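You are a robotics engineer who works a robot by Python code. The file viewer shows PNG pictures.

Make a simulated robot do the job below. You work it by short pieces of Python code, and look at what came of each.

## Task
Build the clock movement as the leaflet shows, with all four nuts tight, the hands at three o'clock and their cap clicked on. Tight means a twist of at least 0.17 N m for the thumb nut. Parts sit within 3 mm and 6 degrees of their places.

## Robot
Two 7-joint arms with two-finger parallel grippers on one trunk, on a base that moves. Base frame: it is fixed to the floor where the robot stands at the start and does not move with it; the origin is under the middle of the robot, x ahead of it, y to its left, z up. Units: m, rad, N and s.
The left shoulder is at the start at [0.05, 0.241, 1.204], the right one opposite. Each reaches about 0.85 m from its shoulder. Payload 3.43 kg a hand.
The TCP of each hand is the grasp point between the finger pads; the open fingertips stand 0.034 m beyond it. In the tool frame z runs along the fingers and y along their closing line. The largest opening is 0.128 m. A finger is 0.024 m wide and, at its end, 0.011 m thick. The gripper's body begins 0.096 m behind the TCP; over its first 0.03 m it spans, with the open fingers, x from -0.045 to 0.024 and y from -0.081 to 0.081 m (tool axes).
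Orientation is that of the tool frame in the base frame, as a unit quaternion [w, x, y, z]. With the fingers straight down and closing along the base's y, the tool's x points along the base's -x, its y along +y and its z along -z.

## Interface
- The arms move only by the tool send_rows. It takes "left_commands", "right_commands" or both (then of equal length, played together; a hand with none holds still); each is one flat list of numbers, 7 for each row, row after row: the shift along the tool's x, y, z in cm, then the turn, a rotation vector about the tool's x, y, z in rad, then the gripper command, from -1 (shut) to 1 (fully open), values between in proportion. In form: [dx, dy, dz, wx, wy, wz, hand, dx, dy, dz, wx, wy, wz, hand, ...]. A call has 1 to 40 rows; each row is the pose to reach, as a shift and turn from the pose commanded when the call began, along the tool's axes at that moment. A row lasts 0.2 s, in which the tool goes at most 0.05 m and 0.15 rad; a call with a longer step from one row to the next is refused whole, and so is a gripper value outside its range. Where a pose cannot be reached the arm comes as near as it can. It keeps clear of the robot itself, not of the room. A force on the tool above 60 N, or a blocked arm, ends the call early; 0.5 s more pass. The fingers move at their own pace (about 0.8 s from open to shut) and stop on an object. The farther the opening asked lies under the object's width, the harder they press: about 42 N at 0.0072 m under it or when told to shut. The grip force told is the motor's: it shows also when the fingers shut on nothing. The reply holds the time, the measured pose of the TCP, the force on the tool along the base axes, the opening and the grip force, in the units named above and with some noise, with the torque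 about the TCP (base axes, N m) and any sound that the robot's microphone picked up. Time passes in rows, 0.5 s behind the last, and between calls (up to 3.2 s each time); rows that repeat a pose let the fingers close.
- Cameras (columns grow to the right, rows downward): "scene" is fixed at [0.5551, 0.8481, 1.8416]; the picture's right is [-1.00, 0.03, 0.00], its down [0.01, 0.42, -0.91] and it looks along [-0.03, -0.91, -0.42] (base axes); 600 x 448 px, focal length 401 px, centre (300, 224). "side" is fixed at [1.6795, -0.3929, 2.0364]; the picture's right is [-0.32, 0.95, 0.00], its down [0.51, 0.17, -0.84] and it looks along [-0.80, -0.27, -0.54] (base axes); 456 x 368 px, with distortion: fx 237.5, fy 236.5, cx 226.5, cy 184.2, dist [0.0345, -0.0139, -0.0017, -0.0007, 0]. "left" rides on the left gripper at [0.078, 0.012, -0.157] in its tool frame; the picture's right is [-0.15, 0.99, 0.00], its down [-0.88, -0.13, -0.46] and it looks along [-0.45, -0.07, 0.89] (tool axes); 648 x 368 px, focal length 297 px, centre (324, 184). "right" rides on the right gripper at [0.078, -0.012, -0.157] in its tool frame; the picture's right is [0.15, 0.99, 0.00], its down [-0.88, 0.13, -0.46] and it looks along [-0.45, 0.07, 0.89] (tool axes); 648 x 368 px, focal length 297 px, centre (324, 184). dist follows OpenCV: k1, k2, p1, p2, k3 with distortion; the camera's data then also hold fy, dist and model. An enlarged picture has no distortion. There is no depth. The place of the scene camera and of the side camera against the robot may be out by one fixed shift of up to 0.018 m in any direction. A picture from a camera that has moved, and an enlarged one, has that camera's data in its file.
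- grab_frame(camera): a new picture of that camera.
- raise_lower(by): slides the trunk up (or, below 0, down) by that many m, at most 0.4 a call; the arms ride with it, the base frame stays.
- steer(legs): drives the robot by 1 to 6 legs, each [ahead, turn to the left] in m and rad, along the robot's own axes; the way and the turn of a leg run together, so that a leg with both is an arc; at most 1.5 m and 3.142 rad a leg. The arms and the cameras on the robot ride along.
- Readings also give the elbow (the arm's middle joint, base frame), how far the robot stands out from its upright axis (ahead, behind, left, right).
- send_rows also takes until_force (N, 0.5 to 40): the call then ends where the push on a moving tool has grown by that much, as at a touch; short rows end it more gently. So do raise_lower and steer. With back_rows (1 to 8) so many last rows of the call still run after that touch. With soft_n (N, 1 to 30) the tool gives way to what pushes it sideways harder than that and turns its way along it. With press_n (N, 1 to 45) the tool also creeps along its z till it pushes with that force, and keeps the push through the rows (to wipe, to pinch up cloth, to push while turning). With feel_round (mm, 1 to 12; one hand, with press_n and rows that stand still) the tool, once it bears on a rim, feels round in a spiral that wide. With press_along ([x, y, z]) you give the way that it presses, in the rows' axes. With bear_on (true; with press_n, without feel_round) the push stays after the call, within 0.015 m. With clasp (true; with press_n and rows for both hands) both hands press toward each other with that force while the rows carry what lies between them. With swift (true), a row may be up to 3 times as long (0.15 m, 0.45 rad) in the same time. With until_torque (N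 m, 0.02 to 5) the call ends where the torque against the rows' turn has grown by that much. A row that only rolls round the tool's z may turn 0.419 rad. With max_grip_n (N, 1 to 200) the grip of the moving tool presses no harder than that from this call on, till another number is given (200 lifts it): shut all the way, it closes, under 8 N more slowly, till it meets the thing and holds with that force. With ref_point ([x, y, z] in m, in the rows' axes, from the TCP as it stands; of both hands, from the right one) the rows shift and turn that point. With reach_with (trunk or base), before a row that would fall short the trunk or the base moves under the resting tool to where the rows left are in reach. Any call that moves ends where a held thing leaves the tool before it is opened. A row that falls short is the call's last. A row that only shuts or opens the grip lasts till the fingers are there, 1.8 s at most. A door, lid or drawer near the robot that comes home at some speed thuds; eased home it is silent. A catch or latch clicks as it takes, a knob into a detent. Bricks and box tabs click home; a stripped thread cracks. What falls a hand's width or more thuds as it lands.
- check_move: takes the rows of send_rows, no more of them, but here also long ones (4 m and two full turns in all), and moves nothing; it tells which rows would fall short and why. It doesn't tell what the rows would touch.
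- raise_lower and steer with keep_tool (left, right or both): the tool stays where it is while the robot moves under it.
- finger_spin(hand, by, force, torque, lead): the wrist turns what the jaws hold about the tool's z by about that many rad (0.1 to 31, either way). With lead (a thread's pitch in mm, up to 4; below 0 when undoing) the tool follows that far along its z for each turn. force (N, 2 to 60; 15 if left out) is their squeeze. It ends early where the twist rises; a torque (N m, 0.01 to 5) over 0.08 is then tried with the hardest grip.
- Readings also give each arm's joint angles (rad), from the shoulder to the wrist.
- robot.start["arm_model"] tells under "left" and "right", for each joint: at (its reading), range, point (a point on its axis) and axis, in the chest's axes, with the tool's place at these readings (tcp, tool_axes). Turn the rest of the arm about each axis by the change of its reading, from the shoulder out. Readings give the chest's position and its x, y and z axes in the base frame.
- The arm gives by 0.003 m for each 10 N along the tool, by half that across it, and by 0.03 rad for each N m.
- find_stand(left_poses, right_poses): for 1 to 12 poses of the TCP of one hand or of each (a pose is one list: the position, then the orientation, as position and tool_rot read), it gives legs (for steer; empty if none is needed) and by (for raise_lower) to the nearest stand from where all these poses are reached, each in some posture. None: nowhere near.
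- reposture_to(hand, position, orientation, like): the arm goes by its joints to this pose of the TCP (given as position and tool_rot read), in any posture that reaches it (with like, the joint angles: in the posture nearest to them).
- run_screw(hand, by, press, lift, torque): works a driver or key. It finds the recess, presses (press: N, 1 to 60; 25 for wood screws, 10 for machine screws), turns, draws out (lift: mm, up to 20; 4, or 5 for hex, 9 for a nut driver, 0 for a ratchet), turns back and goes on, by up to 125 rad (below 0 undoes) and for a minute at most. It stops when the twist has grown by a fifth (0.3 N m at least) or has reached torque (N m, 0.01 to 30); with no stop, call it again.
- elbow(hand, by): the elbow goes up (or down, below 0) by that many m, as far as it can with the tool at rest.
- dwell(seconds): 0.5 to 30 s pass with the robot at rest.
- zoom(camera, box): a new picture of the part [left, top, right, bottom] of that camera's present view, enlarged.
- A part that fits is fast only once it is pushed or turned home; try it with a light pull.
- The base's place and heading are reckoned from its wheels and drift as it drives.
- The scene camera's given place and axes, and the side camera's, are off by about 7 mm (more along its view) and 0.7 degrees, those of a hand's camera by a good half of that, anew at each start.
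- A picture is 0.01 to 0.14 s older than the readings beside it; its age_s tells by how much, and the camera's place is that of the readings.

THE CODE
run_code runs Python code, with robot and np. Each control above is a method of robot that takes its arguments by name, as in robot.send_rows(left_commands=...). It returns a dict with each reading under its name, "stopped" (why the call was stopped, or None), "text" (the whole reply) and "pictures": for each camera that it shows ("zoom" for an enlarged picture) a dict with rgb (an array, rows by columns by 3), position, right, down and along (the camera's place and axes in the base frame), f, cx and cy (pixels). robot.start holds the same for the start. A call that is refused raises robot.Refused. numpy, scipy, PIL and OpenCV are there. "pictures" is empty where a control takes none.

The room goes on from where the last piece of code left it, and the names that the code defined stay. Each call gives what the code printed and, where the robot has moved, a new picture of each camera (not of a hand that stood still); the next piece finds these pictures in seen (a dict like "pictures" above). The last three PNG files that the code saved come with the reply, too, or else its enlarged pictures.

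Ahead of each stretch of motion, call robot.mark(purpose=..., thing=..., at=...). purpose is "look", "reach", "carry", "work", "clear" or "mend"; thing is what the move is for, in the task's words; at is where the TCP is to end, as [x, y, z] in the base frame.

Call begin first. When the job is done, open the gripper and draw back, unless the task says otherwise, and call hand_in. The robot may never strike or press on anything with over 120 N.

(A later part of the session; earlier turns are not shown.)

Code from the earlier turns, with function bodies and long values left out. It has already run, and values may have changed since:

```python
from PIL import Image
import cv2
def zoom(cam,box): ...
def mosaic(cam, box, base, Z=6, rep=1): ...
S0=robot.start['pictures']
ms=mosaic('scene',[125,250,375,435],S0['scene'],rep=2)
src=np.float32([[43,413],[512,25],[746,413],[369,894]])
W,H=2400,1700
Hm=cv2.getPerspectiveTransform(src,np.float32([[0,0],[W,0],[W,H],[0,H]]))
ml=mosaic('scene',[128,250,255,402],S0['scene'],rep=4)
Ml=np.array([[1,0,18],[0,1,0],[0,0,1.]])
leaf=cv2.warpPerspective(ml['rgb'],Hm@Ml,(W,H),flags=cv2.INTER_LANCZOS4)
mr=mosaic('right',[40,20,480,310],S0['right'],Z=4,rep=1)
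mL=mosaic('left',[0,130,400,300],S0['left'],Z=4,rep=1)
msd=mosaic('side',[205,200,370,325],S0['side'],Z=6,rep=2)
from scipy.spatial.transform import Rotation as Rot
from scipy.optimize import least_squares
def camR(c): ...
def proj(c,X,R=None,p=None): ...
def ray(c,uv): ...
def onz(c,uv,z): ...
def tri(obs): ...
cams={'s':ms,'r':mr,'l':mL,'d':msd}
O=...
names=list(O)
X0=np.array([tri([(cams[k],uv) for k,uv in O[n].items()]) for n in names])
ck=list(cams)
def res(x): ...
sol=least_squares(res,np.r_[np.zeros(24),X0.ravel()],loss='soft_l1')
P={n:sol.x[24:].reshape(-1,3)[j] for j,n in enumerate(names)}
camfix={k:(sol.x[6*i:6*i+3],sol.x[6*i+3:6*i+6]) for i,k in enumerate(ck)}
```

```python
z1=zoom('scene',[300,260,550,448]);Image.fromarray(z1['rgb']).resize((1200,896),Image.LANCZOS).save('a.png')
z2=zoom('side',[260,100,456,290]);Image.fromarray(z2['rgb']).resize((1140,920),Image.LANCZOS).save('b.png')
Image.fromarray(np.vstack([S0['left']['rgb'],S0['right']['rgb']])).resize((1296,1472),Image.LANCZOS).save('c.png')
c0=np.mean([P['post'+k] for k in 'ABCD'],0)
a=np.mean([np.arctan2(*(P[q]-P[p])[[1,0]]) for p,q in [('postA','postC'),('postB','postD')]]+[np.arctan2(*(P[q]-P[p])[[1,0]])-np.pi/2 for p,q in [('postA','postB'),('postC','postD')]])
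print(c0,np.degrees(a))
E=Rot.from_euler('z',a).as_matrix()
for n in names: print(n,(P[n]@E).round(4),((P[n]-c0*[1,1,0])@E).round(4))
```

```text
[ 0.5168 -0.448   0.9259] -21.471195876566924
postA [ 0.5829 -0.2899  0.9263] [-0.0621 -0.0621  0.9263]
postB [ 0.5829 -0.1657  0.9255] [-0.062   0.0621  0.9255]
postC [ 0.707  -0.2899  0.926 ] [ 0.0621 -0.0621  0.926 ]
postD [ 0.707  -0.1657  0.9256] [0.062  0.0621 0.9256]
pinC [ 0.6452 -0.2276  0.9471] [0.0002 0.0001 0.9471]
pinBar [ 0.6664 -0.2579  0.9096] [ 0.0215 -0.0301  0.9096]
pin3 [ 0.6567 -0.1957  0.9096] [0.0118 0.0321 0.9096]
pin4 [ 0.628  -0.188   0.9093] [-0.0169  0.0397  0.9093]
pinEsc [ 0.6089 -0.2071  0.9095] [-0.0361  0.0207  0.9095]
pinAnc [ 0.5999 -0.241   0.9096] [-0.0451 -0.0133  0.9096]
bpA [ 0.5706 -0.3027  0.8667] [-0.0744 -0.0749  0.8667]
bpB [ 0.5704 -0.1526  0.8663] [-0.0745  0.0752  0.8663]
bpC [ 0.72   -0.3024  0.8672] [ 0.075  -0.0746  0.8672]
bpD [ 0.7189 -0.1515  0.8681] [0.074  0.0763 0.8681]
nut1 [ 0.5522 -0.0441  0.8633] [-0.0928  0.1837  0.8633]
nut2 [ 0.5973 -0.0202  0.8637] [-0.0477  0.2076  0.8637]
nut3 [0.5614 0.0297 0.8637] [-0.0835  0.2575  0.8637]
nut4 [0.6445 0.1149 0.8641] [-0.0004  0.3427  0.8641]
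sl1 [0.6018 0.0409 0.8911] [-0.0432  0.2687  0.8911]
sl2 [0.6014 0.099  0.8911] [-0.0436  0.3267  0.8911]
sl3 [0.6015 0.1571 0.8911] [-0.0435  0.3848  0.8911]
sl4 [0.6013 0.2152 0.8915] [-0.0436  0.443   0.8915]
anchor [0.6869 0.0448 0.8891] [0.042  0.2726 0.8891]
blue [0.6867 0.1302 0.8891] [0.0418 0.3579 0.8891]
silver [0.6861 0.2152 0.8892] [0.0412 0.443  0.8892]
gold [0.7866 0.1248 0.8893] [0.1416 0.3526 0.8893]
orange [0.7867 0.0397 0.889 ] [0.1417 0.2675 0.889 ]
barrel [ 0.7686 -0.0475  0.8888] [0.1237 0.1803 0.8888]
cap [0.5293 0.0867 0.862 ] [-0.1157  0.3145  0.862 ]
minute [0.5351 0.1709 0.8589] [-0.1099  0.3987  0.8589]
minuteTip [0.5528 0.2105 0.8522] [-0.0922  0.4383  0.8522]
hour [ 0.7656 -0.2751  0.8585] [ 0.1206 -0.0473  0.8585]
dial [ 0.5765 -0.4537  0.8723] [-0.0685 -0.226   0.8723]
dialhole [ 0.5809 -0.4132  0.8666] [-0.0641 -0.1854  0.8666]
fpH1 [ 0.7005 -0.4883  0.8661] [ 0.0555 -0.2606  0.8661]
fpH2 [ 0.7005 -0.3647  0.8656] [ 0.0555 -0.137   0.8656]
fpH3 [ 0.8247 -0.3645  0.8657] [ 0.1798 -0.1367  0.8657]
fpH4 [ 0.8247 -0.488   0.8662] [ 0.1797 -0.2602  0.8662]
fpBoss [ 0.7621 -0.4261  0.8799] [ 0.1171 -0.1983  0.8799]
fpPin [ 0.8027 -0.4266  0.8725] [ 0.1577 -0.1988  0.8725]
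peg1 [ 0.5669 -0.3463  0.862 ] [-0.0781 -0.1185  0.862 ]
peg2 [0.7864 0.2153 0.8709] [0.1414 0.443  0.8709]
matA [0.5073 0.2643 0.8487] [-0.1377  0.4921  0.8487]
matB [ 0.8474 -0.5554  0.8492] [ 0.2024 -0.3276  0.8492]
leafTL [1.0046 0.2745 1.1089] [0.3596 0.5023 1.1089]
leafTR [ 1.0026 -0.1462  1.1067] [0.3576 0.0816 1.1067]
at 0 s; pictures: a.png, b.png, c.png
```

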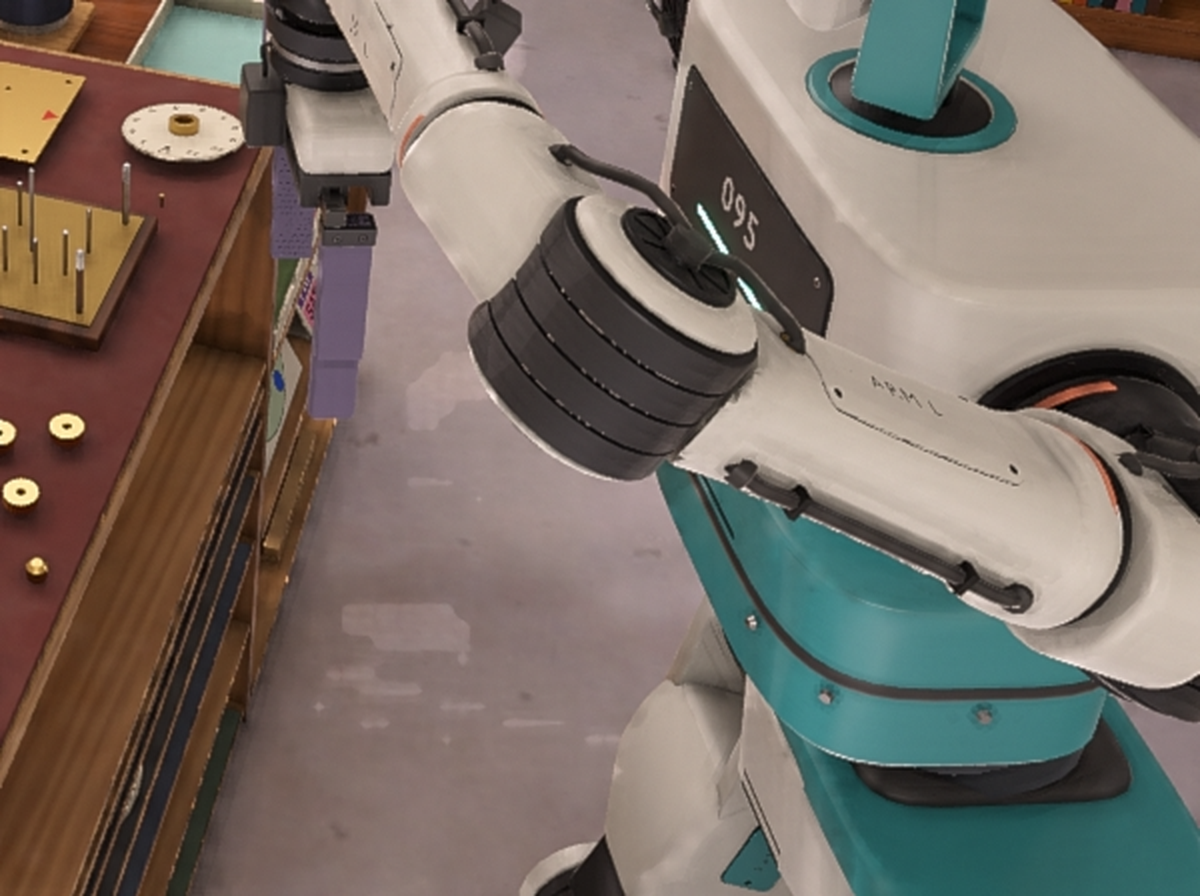

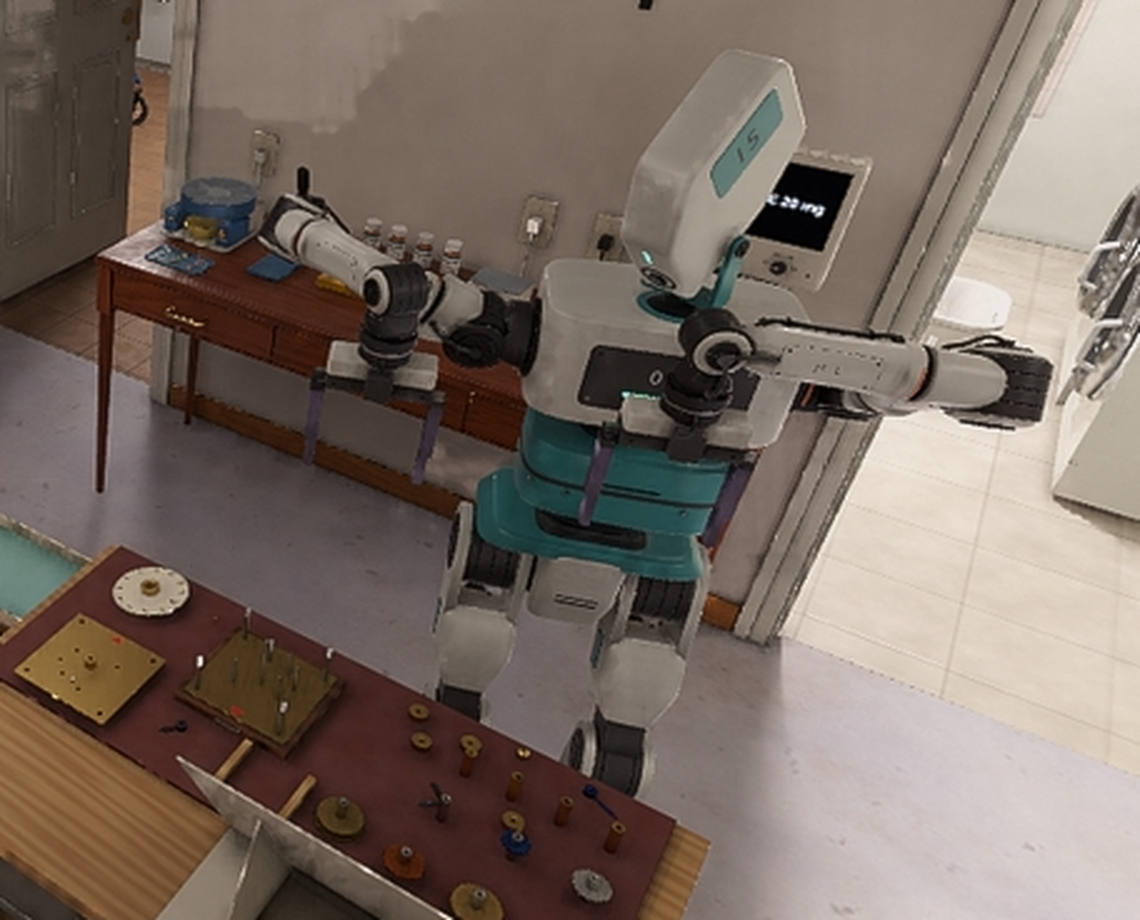

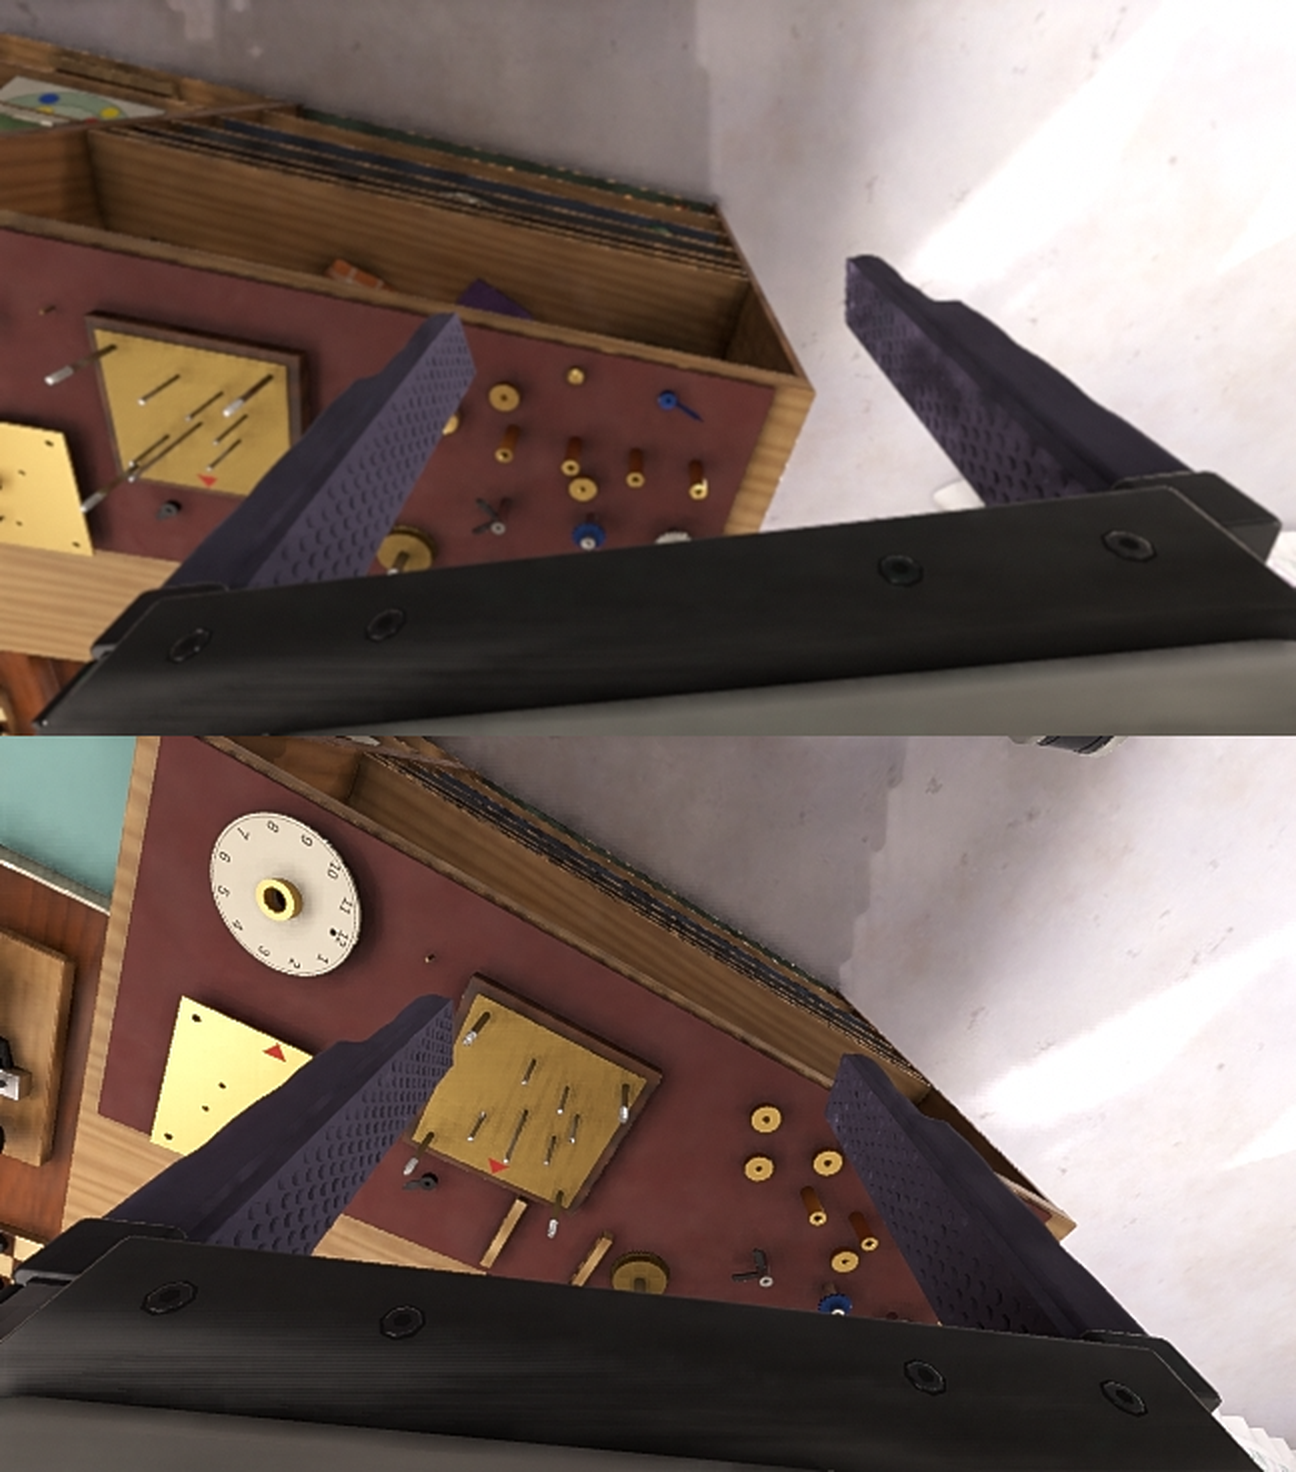

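```python
def fixcam(c,k):
    c=dict(c); dp,dr=camfix[k]; R=Rot.from_rotvec(dr).as_matrix()@camR(c)
    c.update(position=c['position']+dp,right=R[:,0],down=R[:,1],along=R[:,2]); return c
Lf=fixcam(S0['left'],'l');Rf=fixcam(S0['right'],'r')
for uv in [(358,101),(148,52),(0,17)]: print('floor',onz(Lf,uv,0.0)@E)
for uv in [(420,126),(205,0)]: print('floor',onz(Rf,uv,0.0)@E)
print('edge',onz(Lf,(407,195),0.846)@E)
z1f=fixcam(z1,'s'); z2f=fixcam(z2,'d')
print('wheel',onz(Rf,(505,0),0.1),onz(Rf,(535,8),0.1), onz(z1f,(260,440),0.15))
print('knee',tri([(z1f,(305,400)),(z2f,(650*456/1140,700*368/920))]))
def Rdown(yaw): # yaw 0: tool x = -base x
    return Rot.from_euler('z',yaw).as_matrix()@np.diag([-1.,1,-1])
def quat(R):
    q=Rot.from_matrix(R).as_quat(); return [q[3],q[0],q[1],q[2]]
def q2R(q): return Rot.from_quat([q[1],q[2],q[3],q[0]]).as_matrix()
poses=[list(P[n]+[0,0,0.02])+quat(Rdown(a)) for n in ['gold','silver','sl4','fpBoss','dial','postC','postD','minute','hour','barrel']]
r=robot.find_stand(right_poses=[[float(v) for v in p] for p in poses]); print(r['text'])
r=robot.grab_frame(camera='right'); print(r.keys(), r['text'])
```

```text
floor [0.5066 0.3038 0.    ]
floor [ 0.5116 -0.5791  0.    ]
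floor [ 0.513  -1.1293  0.    ]
floor [0.4997 0.3115 0.    ]
floor [ 0.5175 -0.6985  0.    ]
edge [0.5019 0.3005 0.846 ]
wheel [0.0771 0.2332 0.1   ] [0.0846 0.3482 0.1   ] [ 0.0485 -0.3996  0.15  ]
knee [0.2169 0.0681 0.791 ]
legs: [[0.0, -0.464], [0.1677, 0.0], [0.0, 0.988]]
by: 0.0
dict_keys(['stopped', 'text', 'taken', 'pictures']) taken
at 0 s; pictures: scene, side
```

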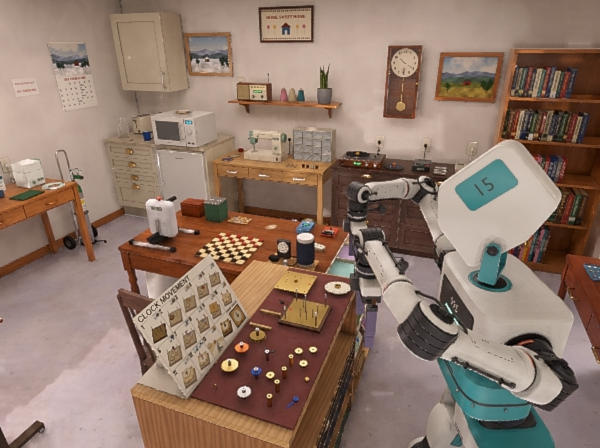

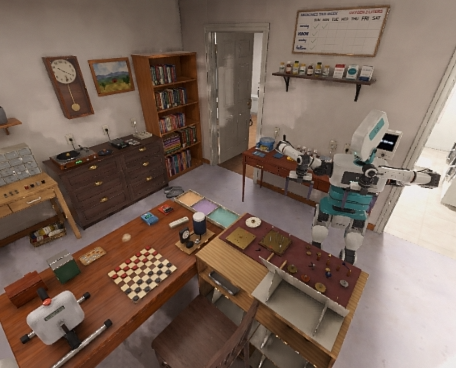

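```python
def ony(c,uv,y):
    d=ray(c,uv); return c['position']+d*(y-c['position'][1])/d[1]
for nm,uv in [('knee',(305,395)),('wheel',(260,442)),('hip',(330,240)),('chest',(338,60))]:
    print(nm,[ony(z1f,uv,y).round(3) for y in (-0.1,0.1,0.2)])
AM=robot.start['arm_model']
def fk(h,q,full=False):
    m=AM[h]; R=np.eye(3); t=np.zeros(3); pts=[]
    for i in range(7):
        p=np.array(m['point'][i]); ax=np.array(m['axis'][i]); ax=ax/np.linalg.norm(ax)
        pts.append(R@p+t)
        Ri=Rot.from_rotvec(ax*(q[i]-m['at'][i])).as_matrix()
        t=t+R@(p-Ri@p); R=R@Ri
    out=(R@np.array(m['tcp'])+t, R@np.array(m['tool_axes']).T)
    return out+(np.array(pts),) if full else out
def ik(h,p,R,q0):
    lo,hi=np.array(AM[h]['range']).T
    q0=np.clip(q0,lo+0.03,hi-0.03)
    def f(q):
        pp,RR=fk(h,q); return np.r_[(pp-p)*100,Rot.from_matrix(RR@R.T).as_rotvec()*20,(q-q0)*0.02]
    s=least_squares(f,q0,bounds=(lo+0.02,hi-0.02)); return s.x,np.linalg.norm(s.fun[:6])
q0=np.array(AM['right']['at'])
for (u0,v0,hd) in [(0.235,0.10,0),(0.22,0.06,0.2)]:
    ch=E@np.array([u0,v0,1.2035]); Rc=Rot.from_euler('z',a+hd).as_matrix()
    print('stand',u0,v0,hd,ch)
    for n in ['gold','silver','sl4','fpBoss','dial','postC','postD','postA','minute','hour','barrel']:
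        p=Rc.T@(P[n]+[0,0,0.024]-ch); R=Rc.T@Rdown(a)
        q,e=ik('right',p,R,q0); print(n,q.round(2),round(e,2))
```

```text
knee [array([ 0.115, -0.1  ,  0.648]), array([0.208, 0.1  , 0.899]), array([0.254, 0.2  , 1.025])]
wheel [array([ 0.17 , -0.1  ,  0.551]), array([0.251, 0.1  , 0.823]), array([0.291, 0.2  , 0.959])]
hip [array([ 0.118, -0.1  ,  0.936]), array([0.21 , 0.1  , 1.126]), array([0.256, 0.2  , 1.222])]
chest [array([ 0.145, -0.1  ,  1.213]), array([0.231, 0.1  , 1.346]), array([0.275, 0.2  , 1.412])]
stand 0.235 0.1 0 [0.2553 0.007  1.2035]
gold [-1.13  2.55  0.93  1.88 -1.37  0.65 -2.  ] 16.07
silver [-1.13  2.55  1.    2.09 -1.46  0.6  -1.75] 19.22
sl4 [-1.13  2.55  1.03  2.23 -1.5   0.63 -1.59] 17.78
fpBoss [-1.13  2.19  0.58  1.24 -1.19  1.04 -2.98] 3.06
dial [-1.13  1.49  0.94  1.74 -1.68  1.39 -2.98] 1.28
postC [-0.9   2.22  0.54  1.63 -1.17  1.12 -2.73] 0.0
postD [-0.97  2.46  0.65  1.74 -1.14  1.04 -2.41] 0.0
postA [-0.46  1.79  0.29  2.12 -1.49  1.32 -2.52] 0.0
minute [-1.13  2.55  0.94  2.35 -1.62  0.62 -1.47] 15.39
hour [-1.13  2.53  0.4   1.32 -0.84  0.89 -2.92] 0.0
barrel [-1.13  2.55  0.82  1.71 -1.26  0.87 -2.24] 5.75
stand 0.22 0.06 0.2 [ 0.2267 -0.0247  1.2035]
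gold [-1.13  2.55  0.89  1.78 -1.31  0.72 -1.93] 12.35
silver [-1.13  2.55  0.97  2.   -1.42  0.65 -1.66] 16.23
sl4 [-1.13  2.55  1.    2.15 -1.47  0.67 -1.49] 15.47
fpBoss [-1.13  1.86  0.76  1.3  -1.37  1.23 -2.98] 0.82
dial [-1.13  1.14  1.07  1.89 -1.79  1.54 -2.98] 0.58
postC [-0.65  1.95  0.37  1.8  -1.33  1.2  -2.56] 0.0
postD [-0.84  2.27  0.54  1.89 -1.23  1.05 -2.25] 0.0
postA [-0.57  1.27  0.66  2.27 -1.73  1.78 -2.43] 0.0
minute [-1.13  2.55  0.92  2.29 -1.59  0.65 -1.34] 13.72
hour [-1.06  2.18  0.5   1.52 -1.19  0.98 -2.66] 0.0
barrel [-1.13  2.55  0.76  1.63 -1.19  0.96 -2.16] 2.0
at 0 s; pictures: none, as the robot has not moved
```

```python
rng=np.random.default_rng(0)
u0,v0,hd=0.24,0.10,0
ch=E@np.array([u0,v0,1.2035]); Rc=Rot.from_euler('z',a+hd).as_matrix()
lo,hi=np.array(AM['right']['range']).T
p=Rc.T@(P['barrel']+[0,0,0.024]-ch); R=Rc.T@Rdown(a)
for i in range(25):
    q,e=ik('right',p,R,rng.uniform(lo,hi))
    if e<0.05: print(q.round(2),fk('right',q,True)[2][3].round(2))
for i in range(4):
    z=zoom('right',[200,150,300,200]); print(z['position'],z['along'],z['age_s'],z['f'],z['cx'],z['cy'])
sdf=fixcam(S0['side'],'d'); print(onz(sdf,(243,201),0), onz(sdf,(375,236),0))
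```

```text
[ 1.    0.33 -0.82  1.41 -2.24  1.94 -2.4 ] [ 0.31 -0.33 -0.15]
[ 1.32  0.49 -1.35  1.41 -1.81  1.63 -2.25] [ 0.33 -0.37 -0.07]
[ 1.66  0.47 -1.88  1.41 -1.45  1.32 -2.23] [ 0.33 -0.36  0.02]
[ 0.95  0.28 -0.72  1.41  0.81 -1.99  0.69] [ 0.3  -0.31 -0.16]
[ 0.95  0.28 -0.72  1.41  0.81 -1.99  0.69] [ 0.3  -0.31 -0.16]
[ 1.12  0.42 -1.04  1.41  1.1  -1.81  0.82] [ 0.32 -0.35 -0.12]
[ 1.11  0.41 -1.02  1.41  1.09 -1.82  0.82] [ 0.32 -0.35 -0.12]
[ 1.02  0.35 -0.86  1.41  0.95 -1.91  0.76] [ 0.31 -0.33 -0.14]
[ 0.95  0.28 -0.72  1.41  0.81 -1.99  0.69] [ 0.3  -0.31 -0.16]
[ 1.49  0.5  -1.63  1.41 -1.62  1.47 -2.23] [ 0.33 -0.37 -0.02]
[ 0.95  0.28 -0.72  1.41  0.81 -1.99  0.69] [ 0.3  -0.31 -0.16]
[ 0.2724 -0.3804  1.3152] [ 0.4499  0.0669 -0.8906] 0.099 1922.1 803.5 242.3
[ 0.2724 -0.3804  1.3152] [ 0.4499  0.0669 -0.8906] 0.099 1922.1 803.5 242.3
[ 0.2724 -0.3804  1.3152] [ 0.4499  0.0669 -0.8906] 0.099 1922.1 803.5 242.3
[ 0.2724 -0.3804  1.3152] [ 0.4499  0.0669 -0.8906] 0.099 1922.1 803.5 242.3
[-0.9647 -1.0303  0.    ] [-0.78    0.6207  0.    ]
at 0 s; pictures: 095_zoom.png, 096_zoom.png, 097_zoom.png
```

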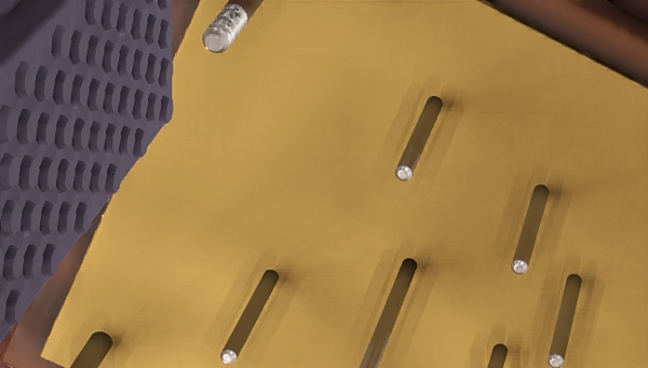

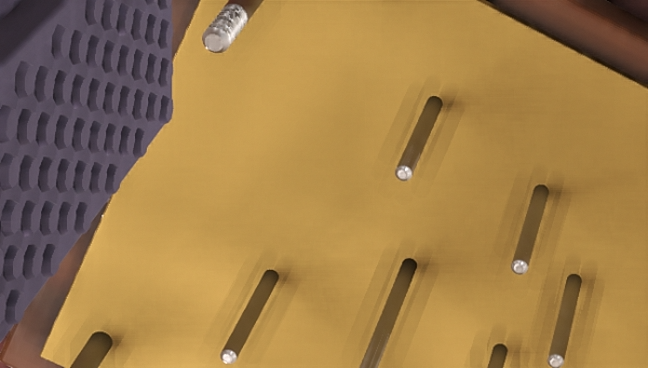

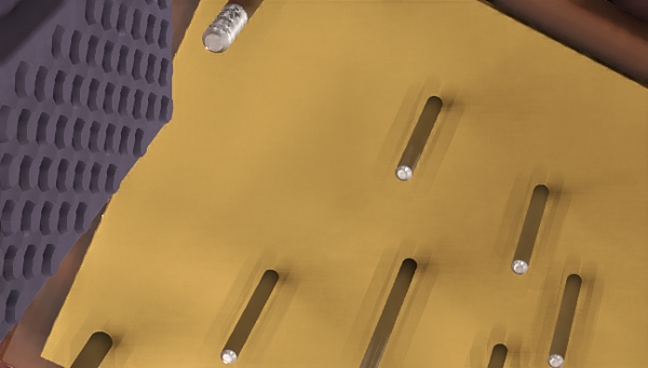

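```python
ST=dict(robot.start)
CMD={h:[np.array(ST[h+'_position']),Rdown(0),1.0] for h in ('left','right')}
CMD['left'][0]=np.array(AM['left']['tcp'])+[0,0,1.2035]; CMD['right'][0]=np.array(AM['right']['tcp'])+[0,0,1.2035]
def Rth(th):  # th: bench-frame bearing (deg) of tool x (camera side)
    return Rdown(a+np.radians(th)-np.pi)
def th_of(R): return np.degrees((np.arctan2(R[1,0],R[0,0])-a+np.pi)%(2*np.pi)-np.pi)
def rows_from(h,poses):
    p0,R0,_=CMD[h]; out=[]; prev=np.zeros(3)
    for p,R,g in poses:
        rv=Rot.from_matrix(R0.T@R).as_rotvec(); n=np.linalg.norm(rv)
        if n>1e-6:
            alt=rv*(1-2*np.pi/n)
            if np.linalg.norm(alt-prev)<np.linalg.norm(rv-prev): rv=alt
        prev=rv
        out+=list(R0.T@(np.asarray(p)-p0)*100)+list(rv)+[float(np.clip(g,-1,1))]
    return [float(v) for v in out]
def path(h,pts,R1=None,g=None,dyaw=None,v=0.04,w=0.13,blend=0.03,rot_span=(0,1),g_span=(0,1),nmin=2):
    """smooth path through pts with rounded corners and eased ends"""
    p0,R0,g0=CMD[h]; g=g0 if g is None else g
    W=[p0]+[np.asarray(p,float) for p in pts]; dense=[W[0]]
    for i in range(1,len(W)-1):
        d0=W[i]-W[i-1]; d1=W[i+1]-W[i]; l0=np.linalg.norm(d0); l1=np.linalg.norm(d1)
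        if min(l0,l1)<1e-6: dense.append(W[i]); continue
        b=min(blend,l0*0.5,l1*0.5); A=W[i]-d0/l0*b; B=W[i]+d1/l1*b
        for t in np.linspace(0,1,12): dense.append((1-t)**2*A+2*t*(1-t)*W[i]+t*t*B)
    dense.append(W[-1]); dense=np.array(dense)
    s=np.r_[0,np.cumsum(np.linalg.norm(np.diff(dense,axis=0),axis=1))]; L=s[-1]
    R1=R0 if R1 is None else R1
    if dyaw is None: dyaw=0.0
    Rz=Rot.from_euler('z',dyaw).as_matrix(); rv=Rot.from_matrix(R1@(Rz@R0).T).as_rotvec()
    for n in range(nmin,200):
        t=np.arange(0,n+1)/n; e=0.55*(t*t*(3-2*t))+0.45*t
        fr=np.clip((e-rot_span[0])/(rot_span[1]-rot_span[0]),0,1)
        if np.diff(e).max()*L<=v and np.diff(fr).max()*(abs(dyaw)+np.linalg.norm(rv))<=w: break
    fg=np.clip((e-g_span[0])/(g_span[1]-g_span[0]),0,1)
    out=[]
    for k in range(1,n+1):
        p=np.array([np.interp(e[k]*L,s,dense[:,j]) for j in range(3)]) if L>1e-9 else W[-1]
        out.append((p,Rot.from_rotvec(rv*fr[k]).as_matrix()@Rot.from_euler('z',dyaw*fr[k]).as_matrix()@R0,g0+(g-g0)*fg[k]))
    return out
LOG=[]
def send(h,poses,show=True,**kw):
    global ST
    r=robot.send_rows(**{h+'_commands':rows_from(h,poses)},**kw); ST=r; LOG.append(r)
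    CMD[h]=[np.array(poses[-1][0]),poses[-1][1],poses[-1][2]]
    if show: brief(r,h)
    return r
def brief(r,h='right'):
    R=q2R(r[h+'_tool_rot'])
    print('t',r['clock'],'pos',r[h+'_position'],'err mm',((np.array(r[h+'_position'])-CMD[h][0])*1e3).round(1),'rerr',Rot.from_matrix(R@CMD[h][1].T).as_rotvec().round(3),'th',round(th_of(R),1),'F',r[h+'_force'],'T',r[h+'_ft_torque'],'open',r[h+'_opening'],'gf',r[h+'_grasp_force'],'stop',r['stopped'])
def check(h,poses): return robot.check_move(**{h+'_commands':rows_from(h,poses)})['text']
pl=path('left',[[0.36,0.20,1.15],[0.28,0.36,1.0]],R1=Rdown(0.8),blend=0.1)
print(len(pl),check('left',pl))
ch=np.array([0.19,0,1.2035])
qn=np.array([1.5,0.5,-1.6,1.4,-1.6,1.47,-1])
for n in ['gold','silver','sl4','fpBoss','dial','pinC','postC','postD','postA','postB','nut1','cap','minute','hour','barrel']:
    q,e=ik('right',P[n]+[0,0,0.024]-ch,Rth(90),qn); print(n,q.round(2),round(e,2),(fk('right',q,True)[2][3]+ch).round(2))
```

```text
15 every row is in reach
gold [ 1.49  0.4  -1.6   1.07 -1.61  1.48 -0.52] 0.0 [ 0.53 -0.34  1.18]
silver [ 1.48  0.24 -1.61  1.26 -1.63  1.49 -0.17] 0.0 [ 0.54 -0.3   1.18]
sl4 [ 1.47  0.27 -1.61  1.58 -1.67  1.51  0.12] 0.0 [ 0.54 -0.3   1.17]
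fpBoss [ 1.43  1.48 -1.64  1.11 -1.49  1.38 -1.57] 0.0 [ 0.29 -0.55  1.2 ]
dial [ 1.43  2.09 -1.74  1.76 -1.56  1.28 -1.53] 0.0 [ 0.11 -0.52  1.22]
pinC [ 1.55  1.65 -1.54  2.07 -1.56  1.58 -0.78] 0.0 [ 0.23 -0.55  1.2 ]
postC [ 1.52  1.59 -1.58  1.74 -1.58  1.52 -1.05] 0.0 [ 0.25 -0.55  1.2 ]
postD [ 1.53  1.36 -1.58  1.86 -1.59  1.52 -0.69] 0.0 [ 0.33 -0.54  1.2 ]
postA [ 1.5   1.96 -1.58  2.2  -1.59  1.49 -0.95] 0.0 [ 0.14 -0.54  1.21]
postB [ 1.51  1.62 -1.59  2.35 -1.62  1.52 -0.47] 0.0 [ 0.24 -0.55  1.2 ]
nut1 [ 1.35  1.15 -1.66  2.36 -1.84  1.43  0.04] 0.0 [ 0.38 -0.52  1.17]
cap [ 1.34  0.64 -1.62  2.16 -1.83  1.52  0.33] 0.0 [ 0.49 -0.41  1.14]
minute [ 1.36  0.37 -1.62  1.89 -1.8   1.52  0.34] 0.0 [ 0.53 -0.34  1.14]
hour [ 1.42  1.37 -1.65  1.46 -1.57  1.33 -1.11] 0.0 [ 0.32 -0.54  1.19]
barrel [ 1.48  0.93 -1.61  1.53 -1.62  1.45 -0.6 ] 0.0 [ 0.44 -0.48  1.18]
at 0 s; pictures: scene, side
```

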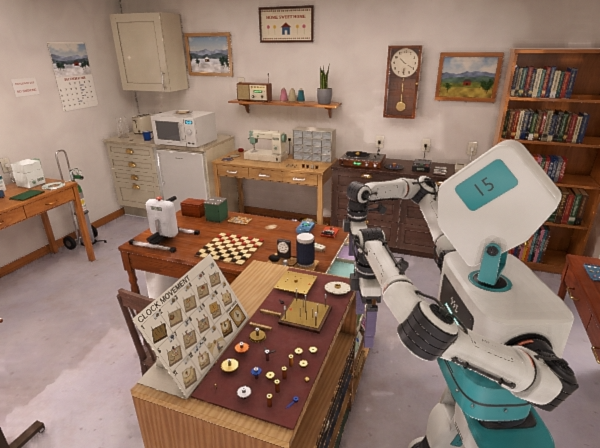

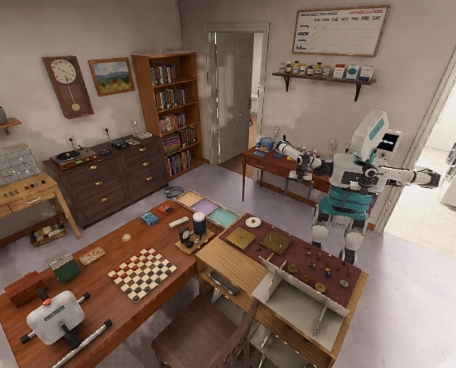

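```python
robot.mark(purpose='clear',thing='left hand, out of the way of the parts',at=[0.28,0.36,1.0])
send('left',pl)
robot.mark(purpose='reach',thing='clock movement parts on the bench',at=[0.50,-0.435,1.158])
r=robot.steer(legs=[[0.145,0.0],[0.085,-0.19]]); ST=r; print(r['text'])
```

```text
t 3.5 pos [0.2794, 0.3593, 0.9993] err mm [-0.6 -0.7 -0.7] rerr [-0.003 -0.003  0.001] th -112.6 F [-0.5, -1.0, 0.1] T [-0.02, -0.02, 0.03] open 0.1278 gf 0.1 stop None
clock: 5.9
left_position: [0.5689, 0.294, 1.0]
left_tool_rot: [0.0, -0.301, 0.954, 0.0]
left_force: [0.0, 0.4, -0.1]
left_ft_torque: [0.02, 0.0, -0.01]
left_opening: 0.1278
left_grasp_force: 0.0
left_joint angles: [1.934, 1.639, -1.778, 2.396, 1.669, -1.691, 1.566]
left_elbow: [0.3806, 0.5259, 1.1979]
right_position: [0.5022, -0.4344, 1.1574]
right_tool_rot: [-0.001, 0.094, 0.996, 0.001]
right_force: [-0.1, -0.1, 1.0]
right_ft_torque: [0.01, 0.0, 0.0]
right_opening: 0.1281
right_grasp_force: 0.0
right_joint angles: [-0.168, 2.028, 0.545, 1.939, -1.018, 1.709, -2.569]
right_elbow: [0.2212, -0.5299, 1.343]
trunk travel left (down, up): [-0.373, 0.028]
robot x, y, heading: [0.2278, -0.0042, -0.188]
stands out: [0.397, 0.28, 0.615, 0.588]
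chest position: [0.2295, -0.0071, 1.2026]
chest axes: [[0.9821, -0.1881, -0.0005], [0.1881, 0.9821, 0.0001], [0.0005, -0.0002, 1.0]]
at 6 s; pictures: scene, right, left, side
```

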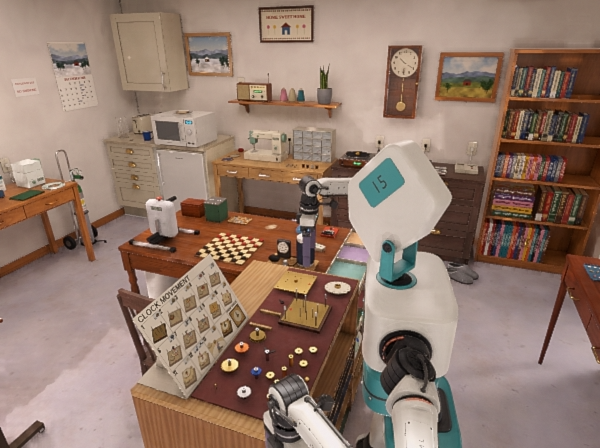

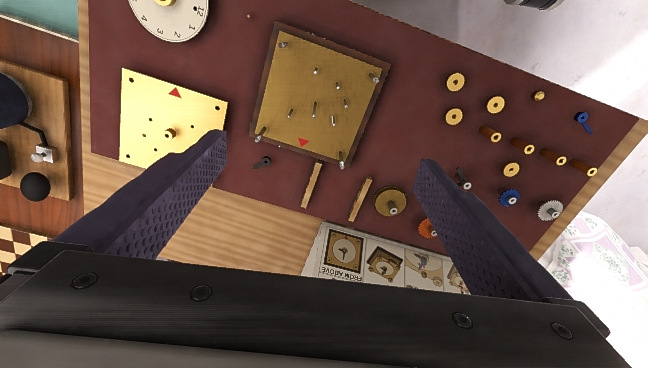

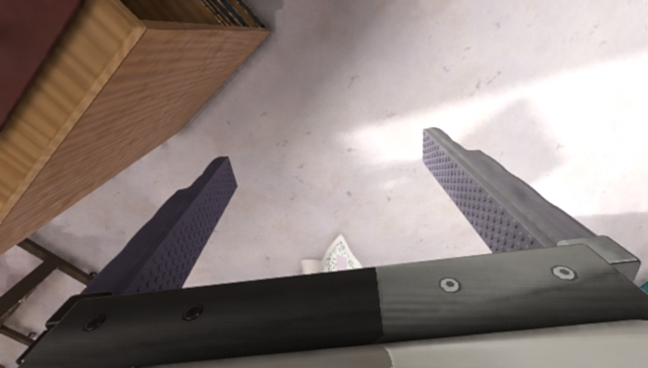

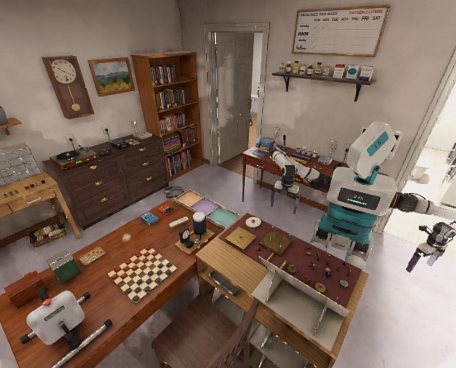

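```python
V1=dict(seen['right']); V1read=ST
m1=mosaic('right',[110,0,610,245],V1,Z=6)
def show(c,box,name,s=1.0):
    l,t,r,b=[int(x) for x in box]; im=Image.fromarray(c['rgb']).crop((l,t,r,b))
    im.resize((int((r-l)*s),int((b-t)*s)),Image.LANCZOS).save(name)
show(m1,[0,0,1800,1300],'a.png'); show(m1,[1400,300,3000,1470],'b.png')
z=mosaic('right',[305,215,475,295],V1,Z=6); Image.fromarray(z['rgb'][::-1,::-1]).save('c.png')
print(m1['position'],m1['along'])
```

```text
[ 0.4245 -0.4317  1.317 ] [ 0.4547 -0.0184 -0.8904]
at 6 s; pictures: a.png, b.png, c.png
```

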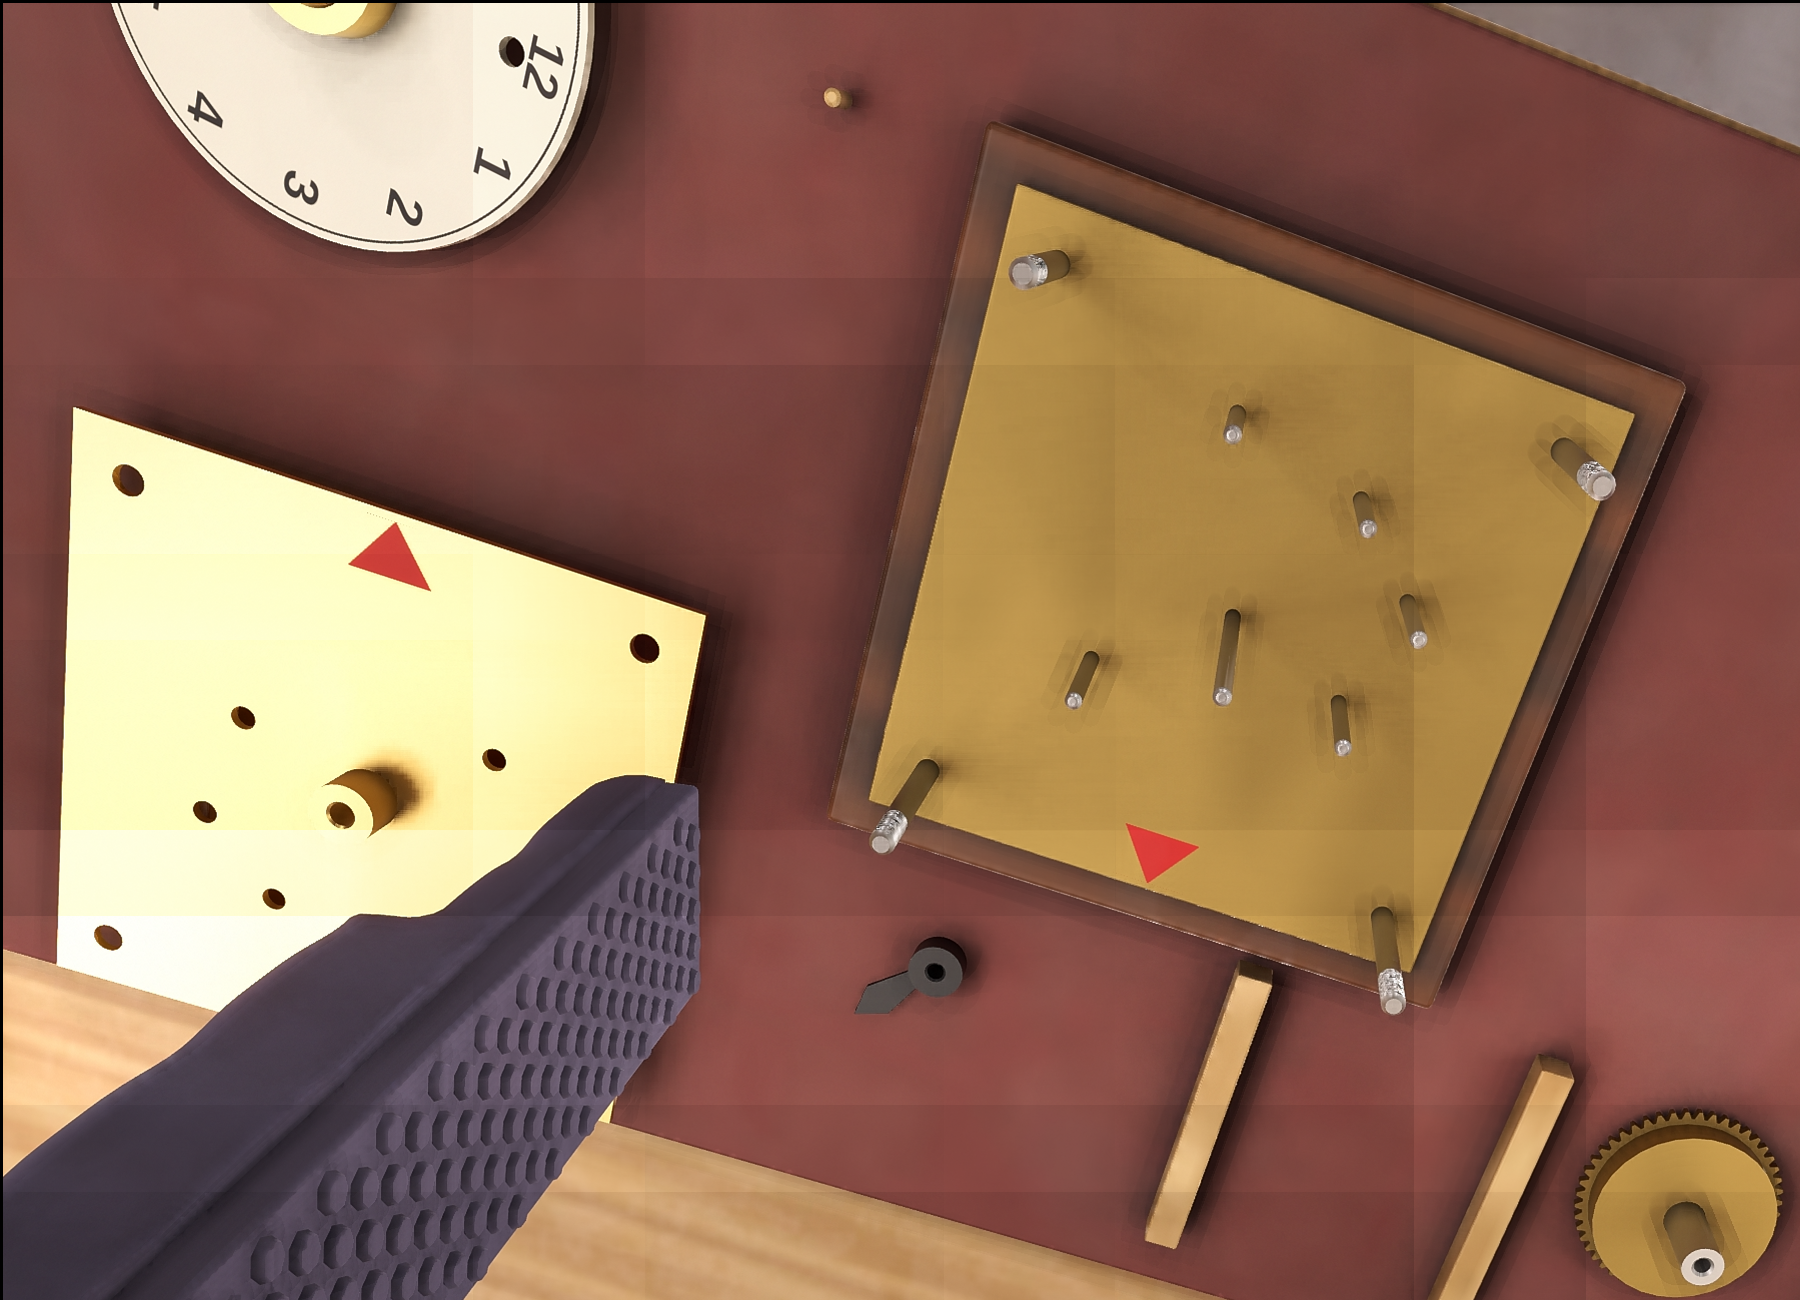

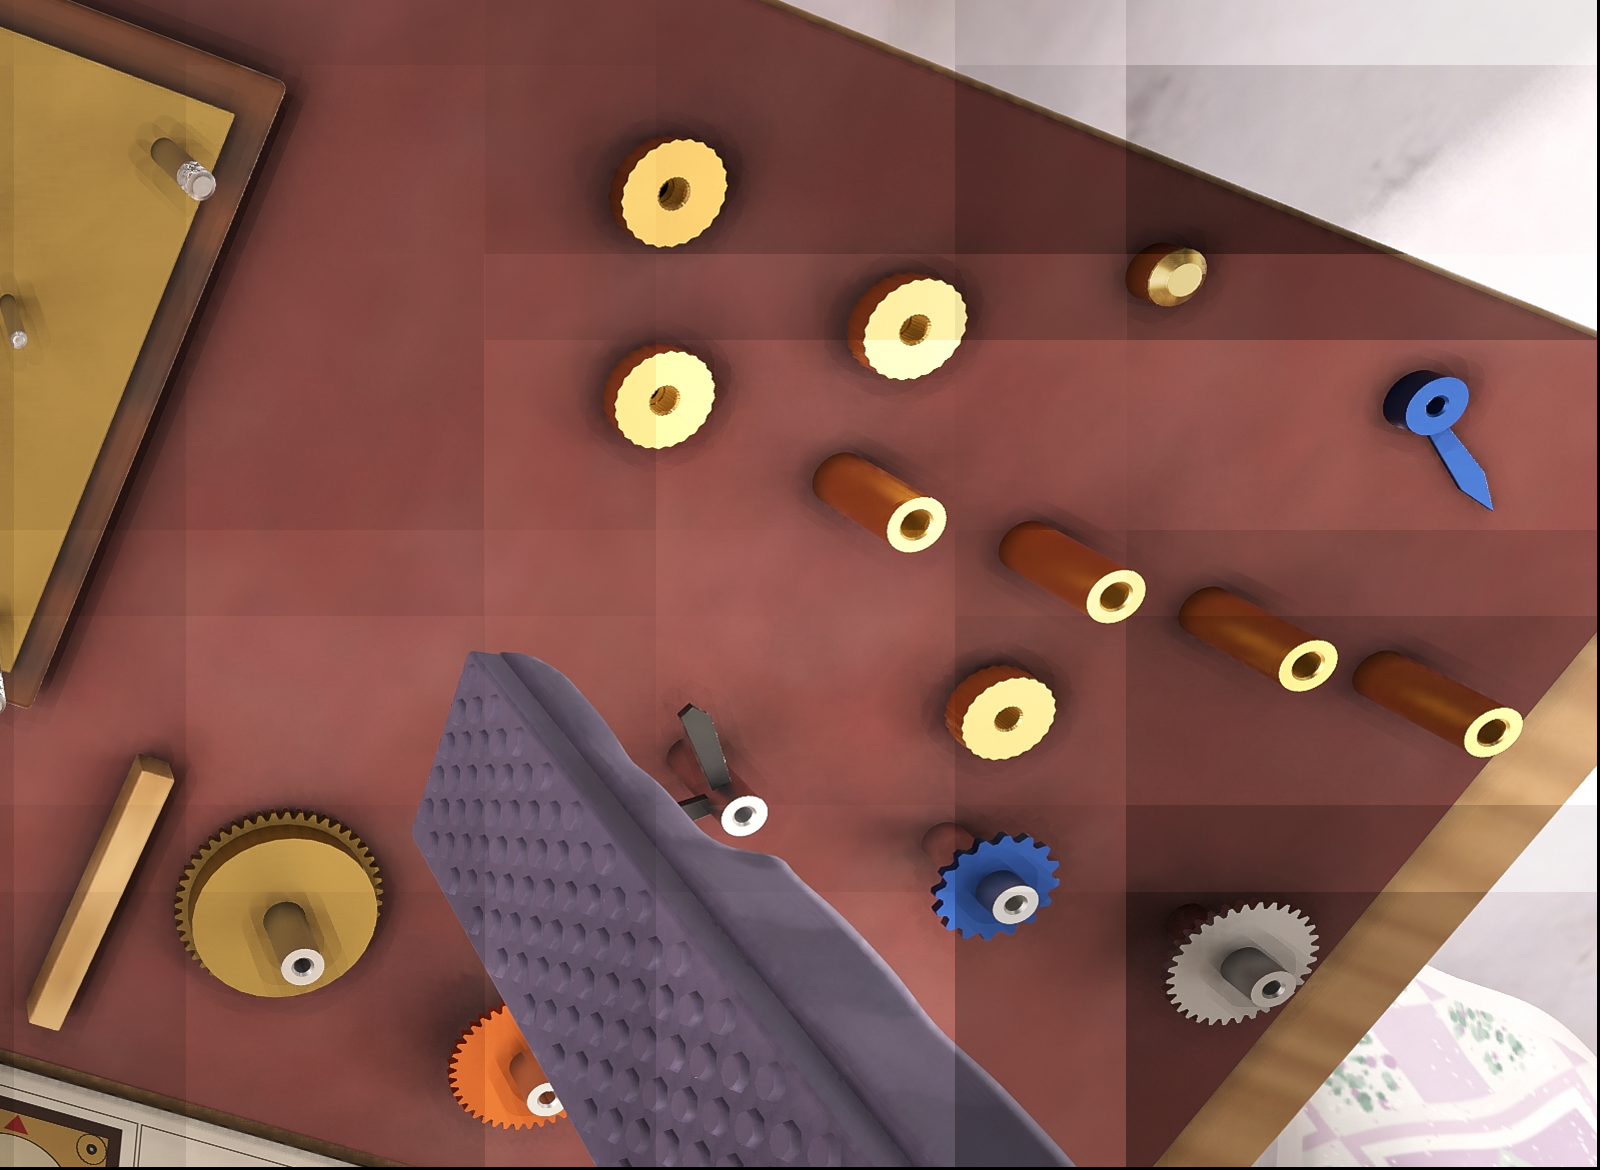

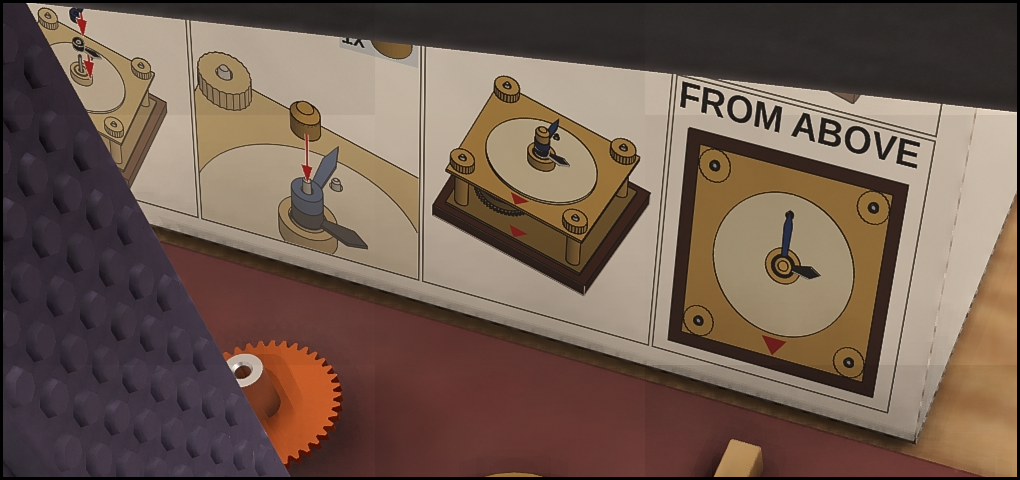

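```python
# nominal mount of right camera in tool frame
pc0=np.array([0.078,-0.012,-0.157]); al=-pc0+[0,0,0.0]; 
al=np.array([-0.451,0.0671,0.890]); al/=np.linalg.norm(al)
rt=np.array([al[1],-al[0],0]); rt/=np.linalg.norm(rt); dn=np.cross(al,rt); Rc0=np.array([rt,dn,al]).T
print(Rc0.T)
def toolcam(c,dp=np.zeros(3),dr=np.zeros(3)):
    c=dict(c); R=Rot.from_rotvec(dr).as_matrix()@Rc0
    c.update(position=pc0+dp,right=R[:,0],down=R[:,1],along=R[:,2]); return c
tc=toolcam(m1)
for uv,y in [((697,787),-.064),((700,990),-.064),((1871,952),.064),((1812,1133),.064)]:
    print(ony(tc,uv,y))
o1={'postA':(1025,272),'postB':(1602,485),'postC':(882,843),'postD':(1393,1005),'pinC':(1223,697),'pinBar':(1074,701),'pin3':(1343,747),'pin4':(1419,639),'pinEsc':(1368,529),'pinAnc':(1233,434),'bpA':(1017,184),'bpB':(1635,414),'bpC':(869,799),'bpD':(1411,972),'fpH1':(128,480),'fpH2':(644.5,648),'fpH4':(108,937),'fpBoss':(341,814),'hour':(935,972),'peg1':(833,97),'dialhole':(512,51),'barrel':(1702.5,1266)}
o1.update({k:(u+1400,v+300) for k,(u,v) in {'nut1':(674,193),'nut2':(664,400),'nut3':(915,329),'nut4':(1009,718),'sl1':(916,524),'sl2':(1116,596),'sl3':(1308,666),'sl4':(1493,732),'anchor':(744,815),'blue':(1015,904),'silver':(1273,989),'orange':(546,1099),'cap':(1184,280),'minute':(1437,405),'minuteTip':(1493,510)}.items()})
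for n in o1: print(n,(proj(fixcam(m1,'r'),P[n])-o1[n]).round(1),end='; ')
zf=mosaic('right',[130,120,240,215],V1,Z=6); zg=mosaic('right',[400,150,510,245],V1,Z=6)
Image.fromarray(np.hstack([zf['rgb'],zg['rgb']])).save('a.png')
```

```text
[[ 0.1472  0.9891  0.    ]
 [-0.8803  0.131  -0.456 ]
 [-0.451   0.0671  0.89  ]]
[ 0.0148 -0.064   0.022 ]
[-0.0088 -0.064   0.023 ]
[0.0129 0.064  0.0276]
[-0.0103  0.064   0.0277]
postA [-0.1 14.6]; postB [-5.3 12.6]; postC [1.3 6. ]; postD [-2.8  3.9]; pinC [-1.4  9.9]; pinBar [-0.7  8.7]; pin3 [-1.7  9.4]; pin4 [-3.3 10.8]; pinEsc [-1.8 10.3]; pinAnc [-0.1 11.8]; bpA [ 1.3 14. ]; bpB [-5.7 13.2]; bpC [1.1 6.7]; bpD [1.2 4.8]; fpH1 [6.7 9.1]; fpH2 [1.8 7.5]; fpH4 [5.9 6. ]; fpBoss [5.6 5.8]; hour [0.7 4.7]; peg1 [ 3.3 12.5]; dialhole [ 5.3 13.3]; barrel [-4.4  2.7]; nut1 [-8.8 11.1]; nut2 [-6.2  9.2]; nut3 [-10.1  10.6]; nut4 [-10.4   6.1]; sl1 [-8.5  9.1]; sl2 [-10.8   7. ]; sl3 [-13.    5.9]; sl4 [-13.8   6.3]; anchor [-7.4  5.6]; blue [-9.2  4.6]; silver [-10.9   1.8]; orange [-4.1  0.9]; cap [-13.  10.]; minute [-16.   11.4]; minuteTip [-16.8   8.4];
at 6 s; pictures: a.png
```

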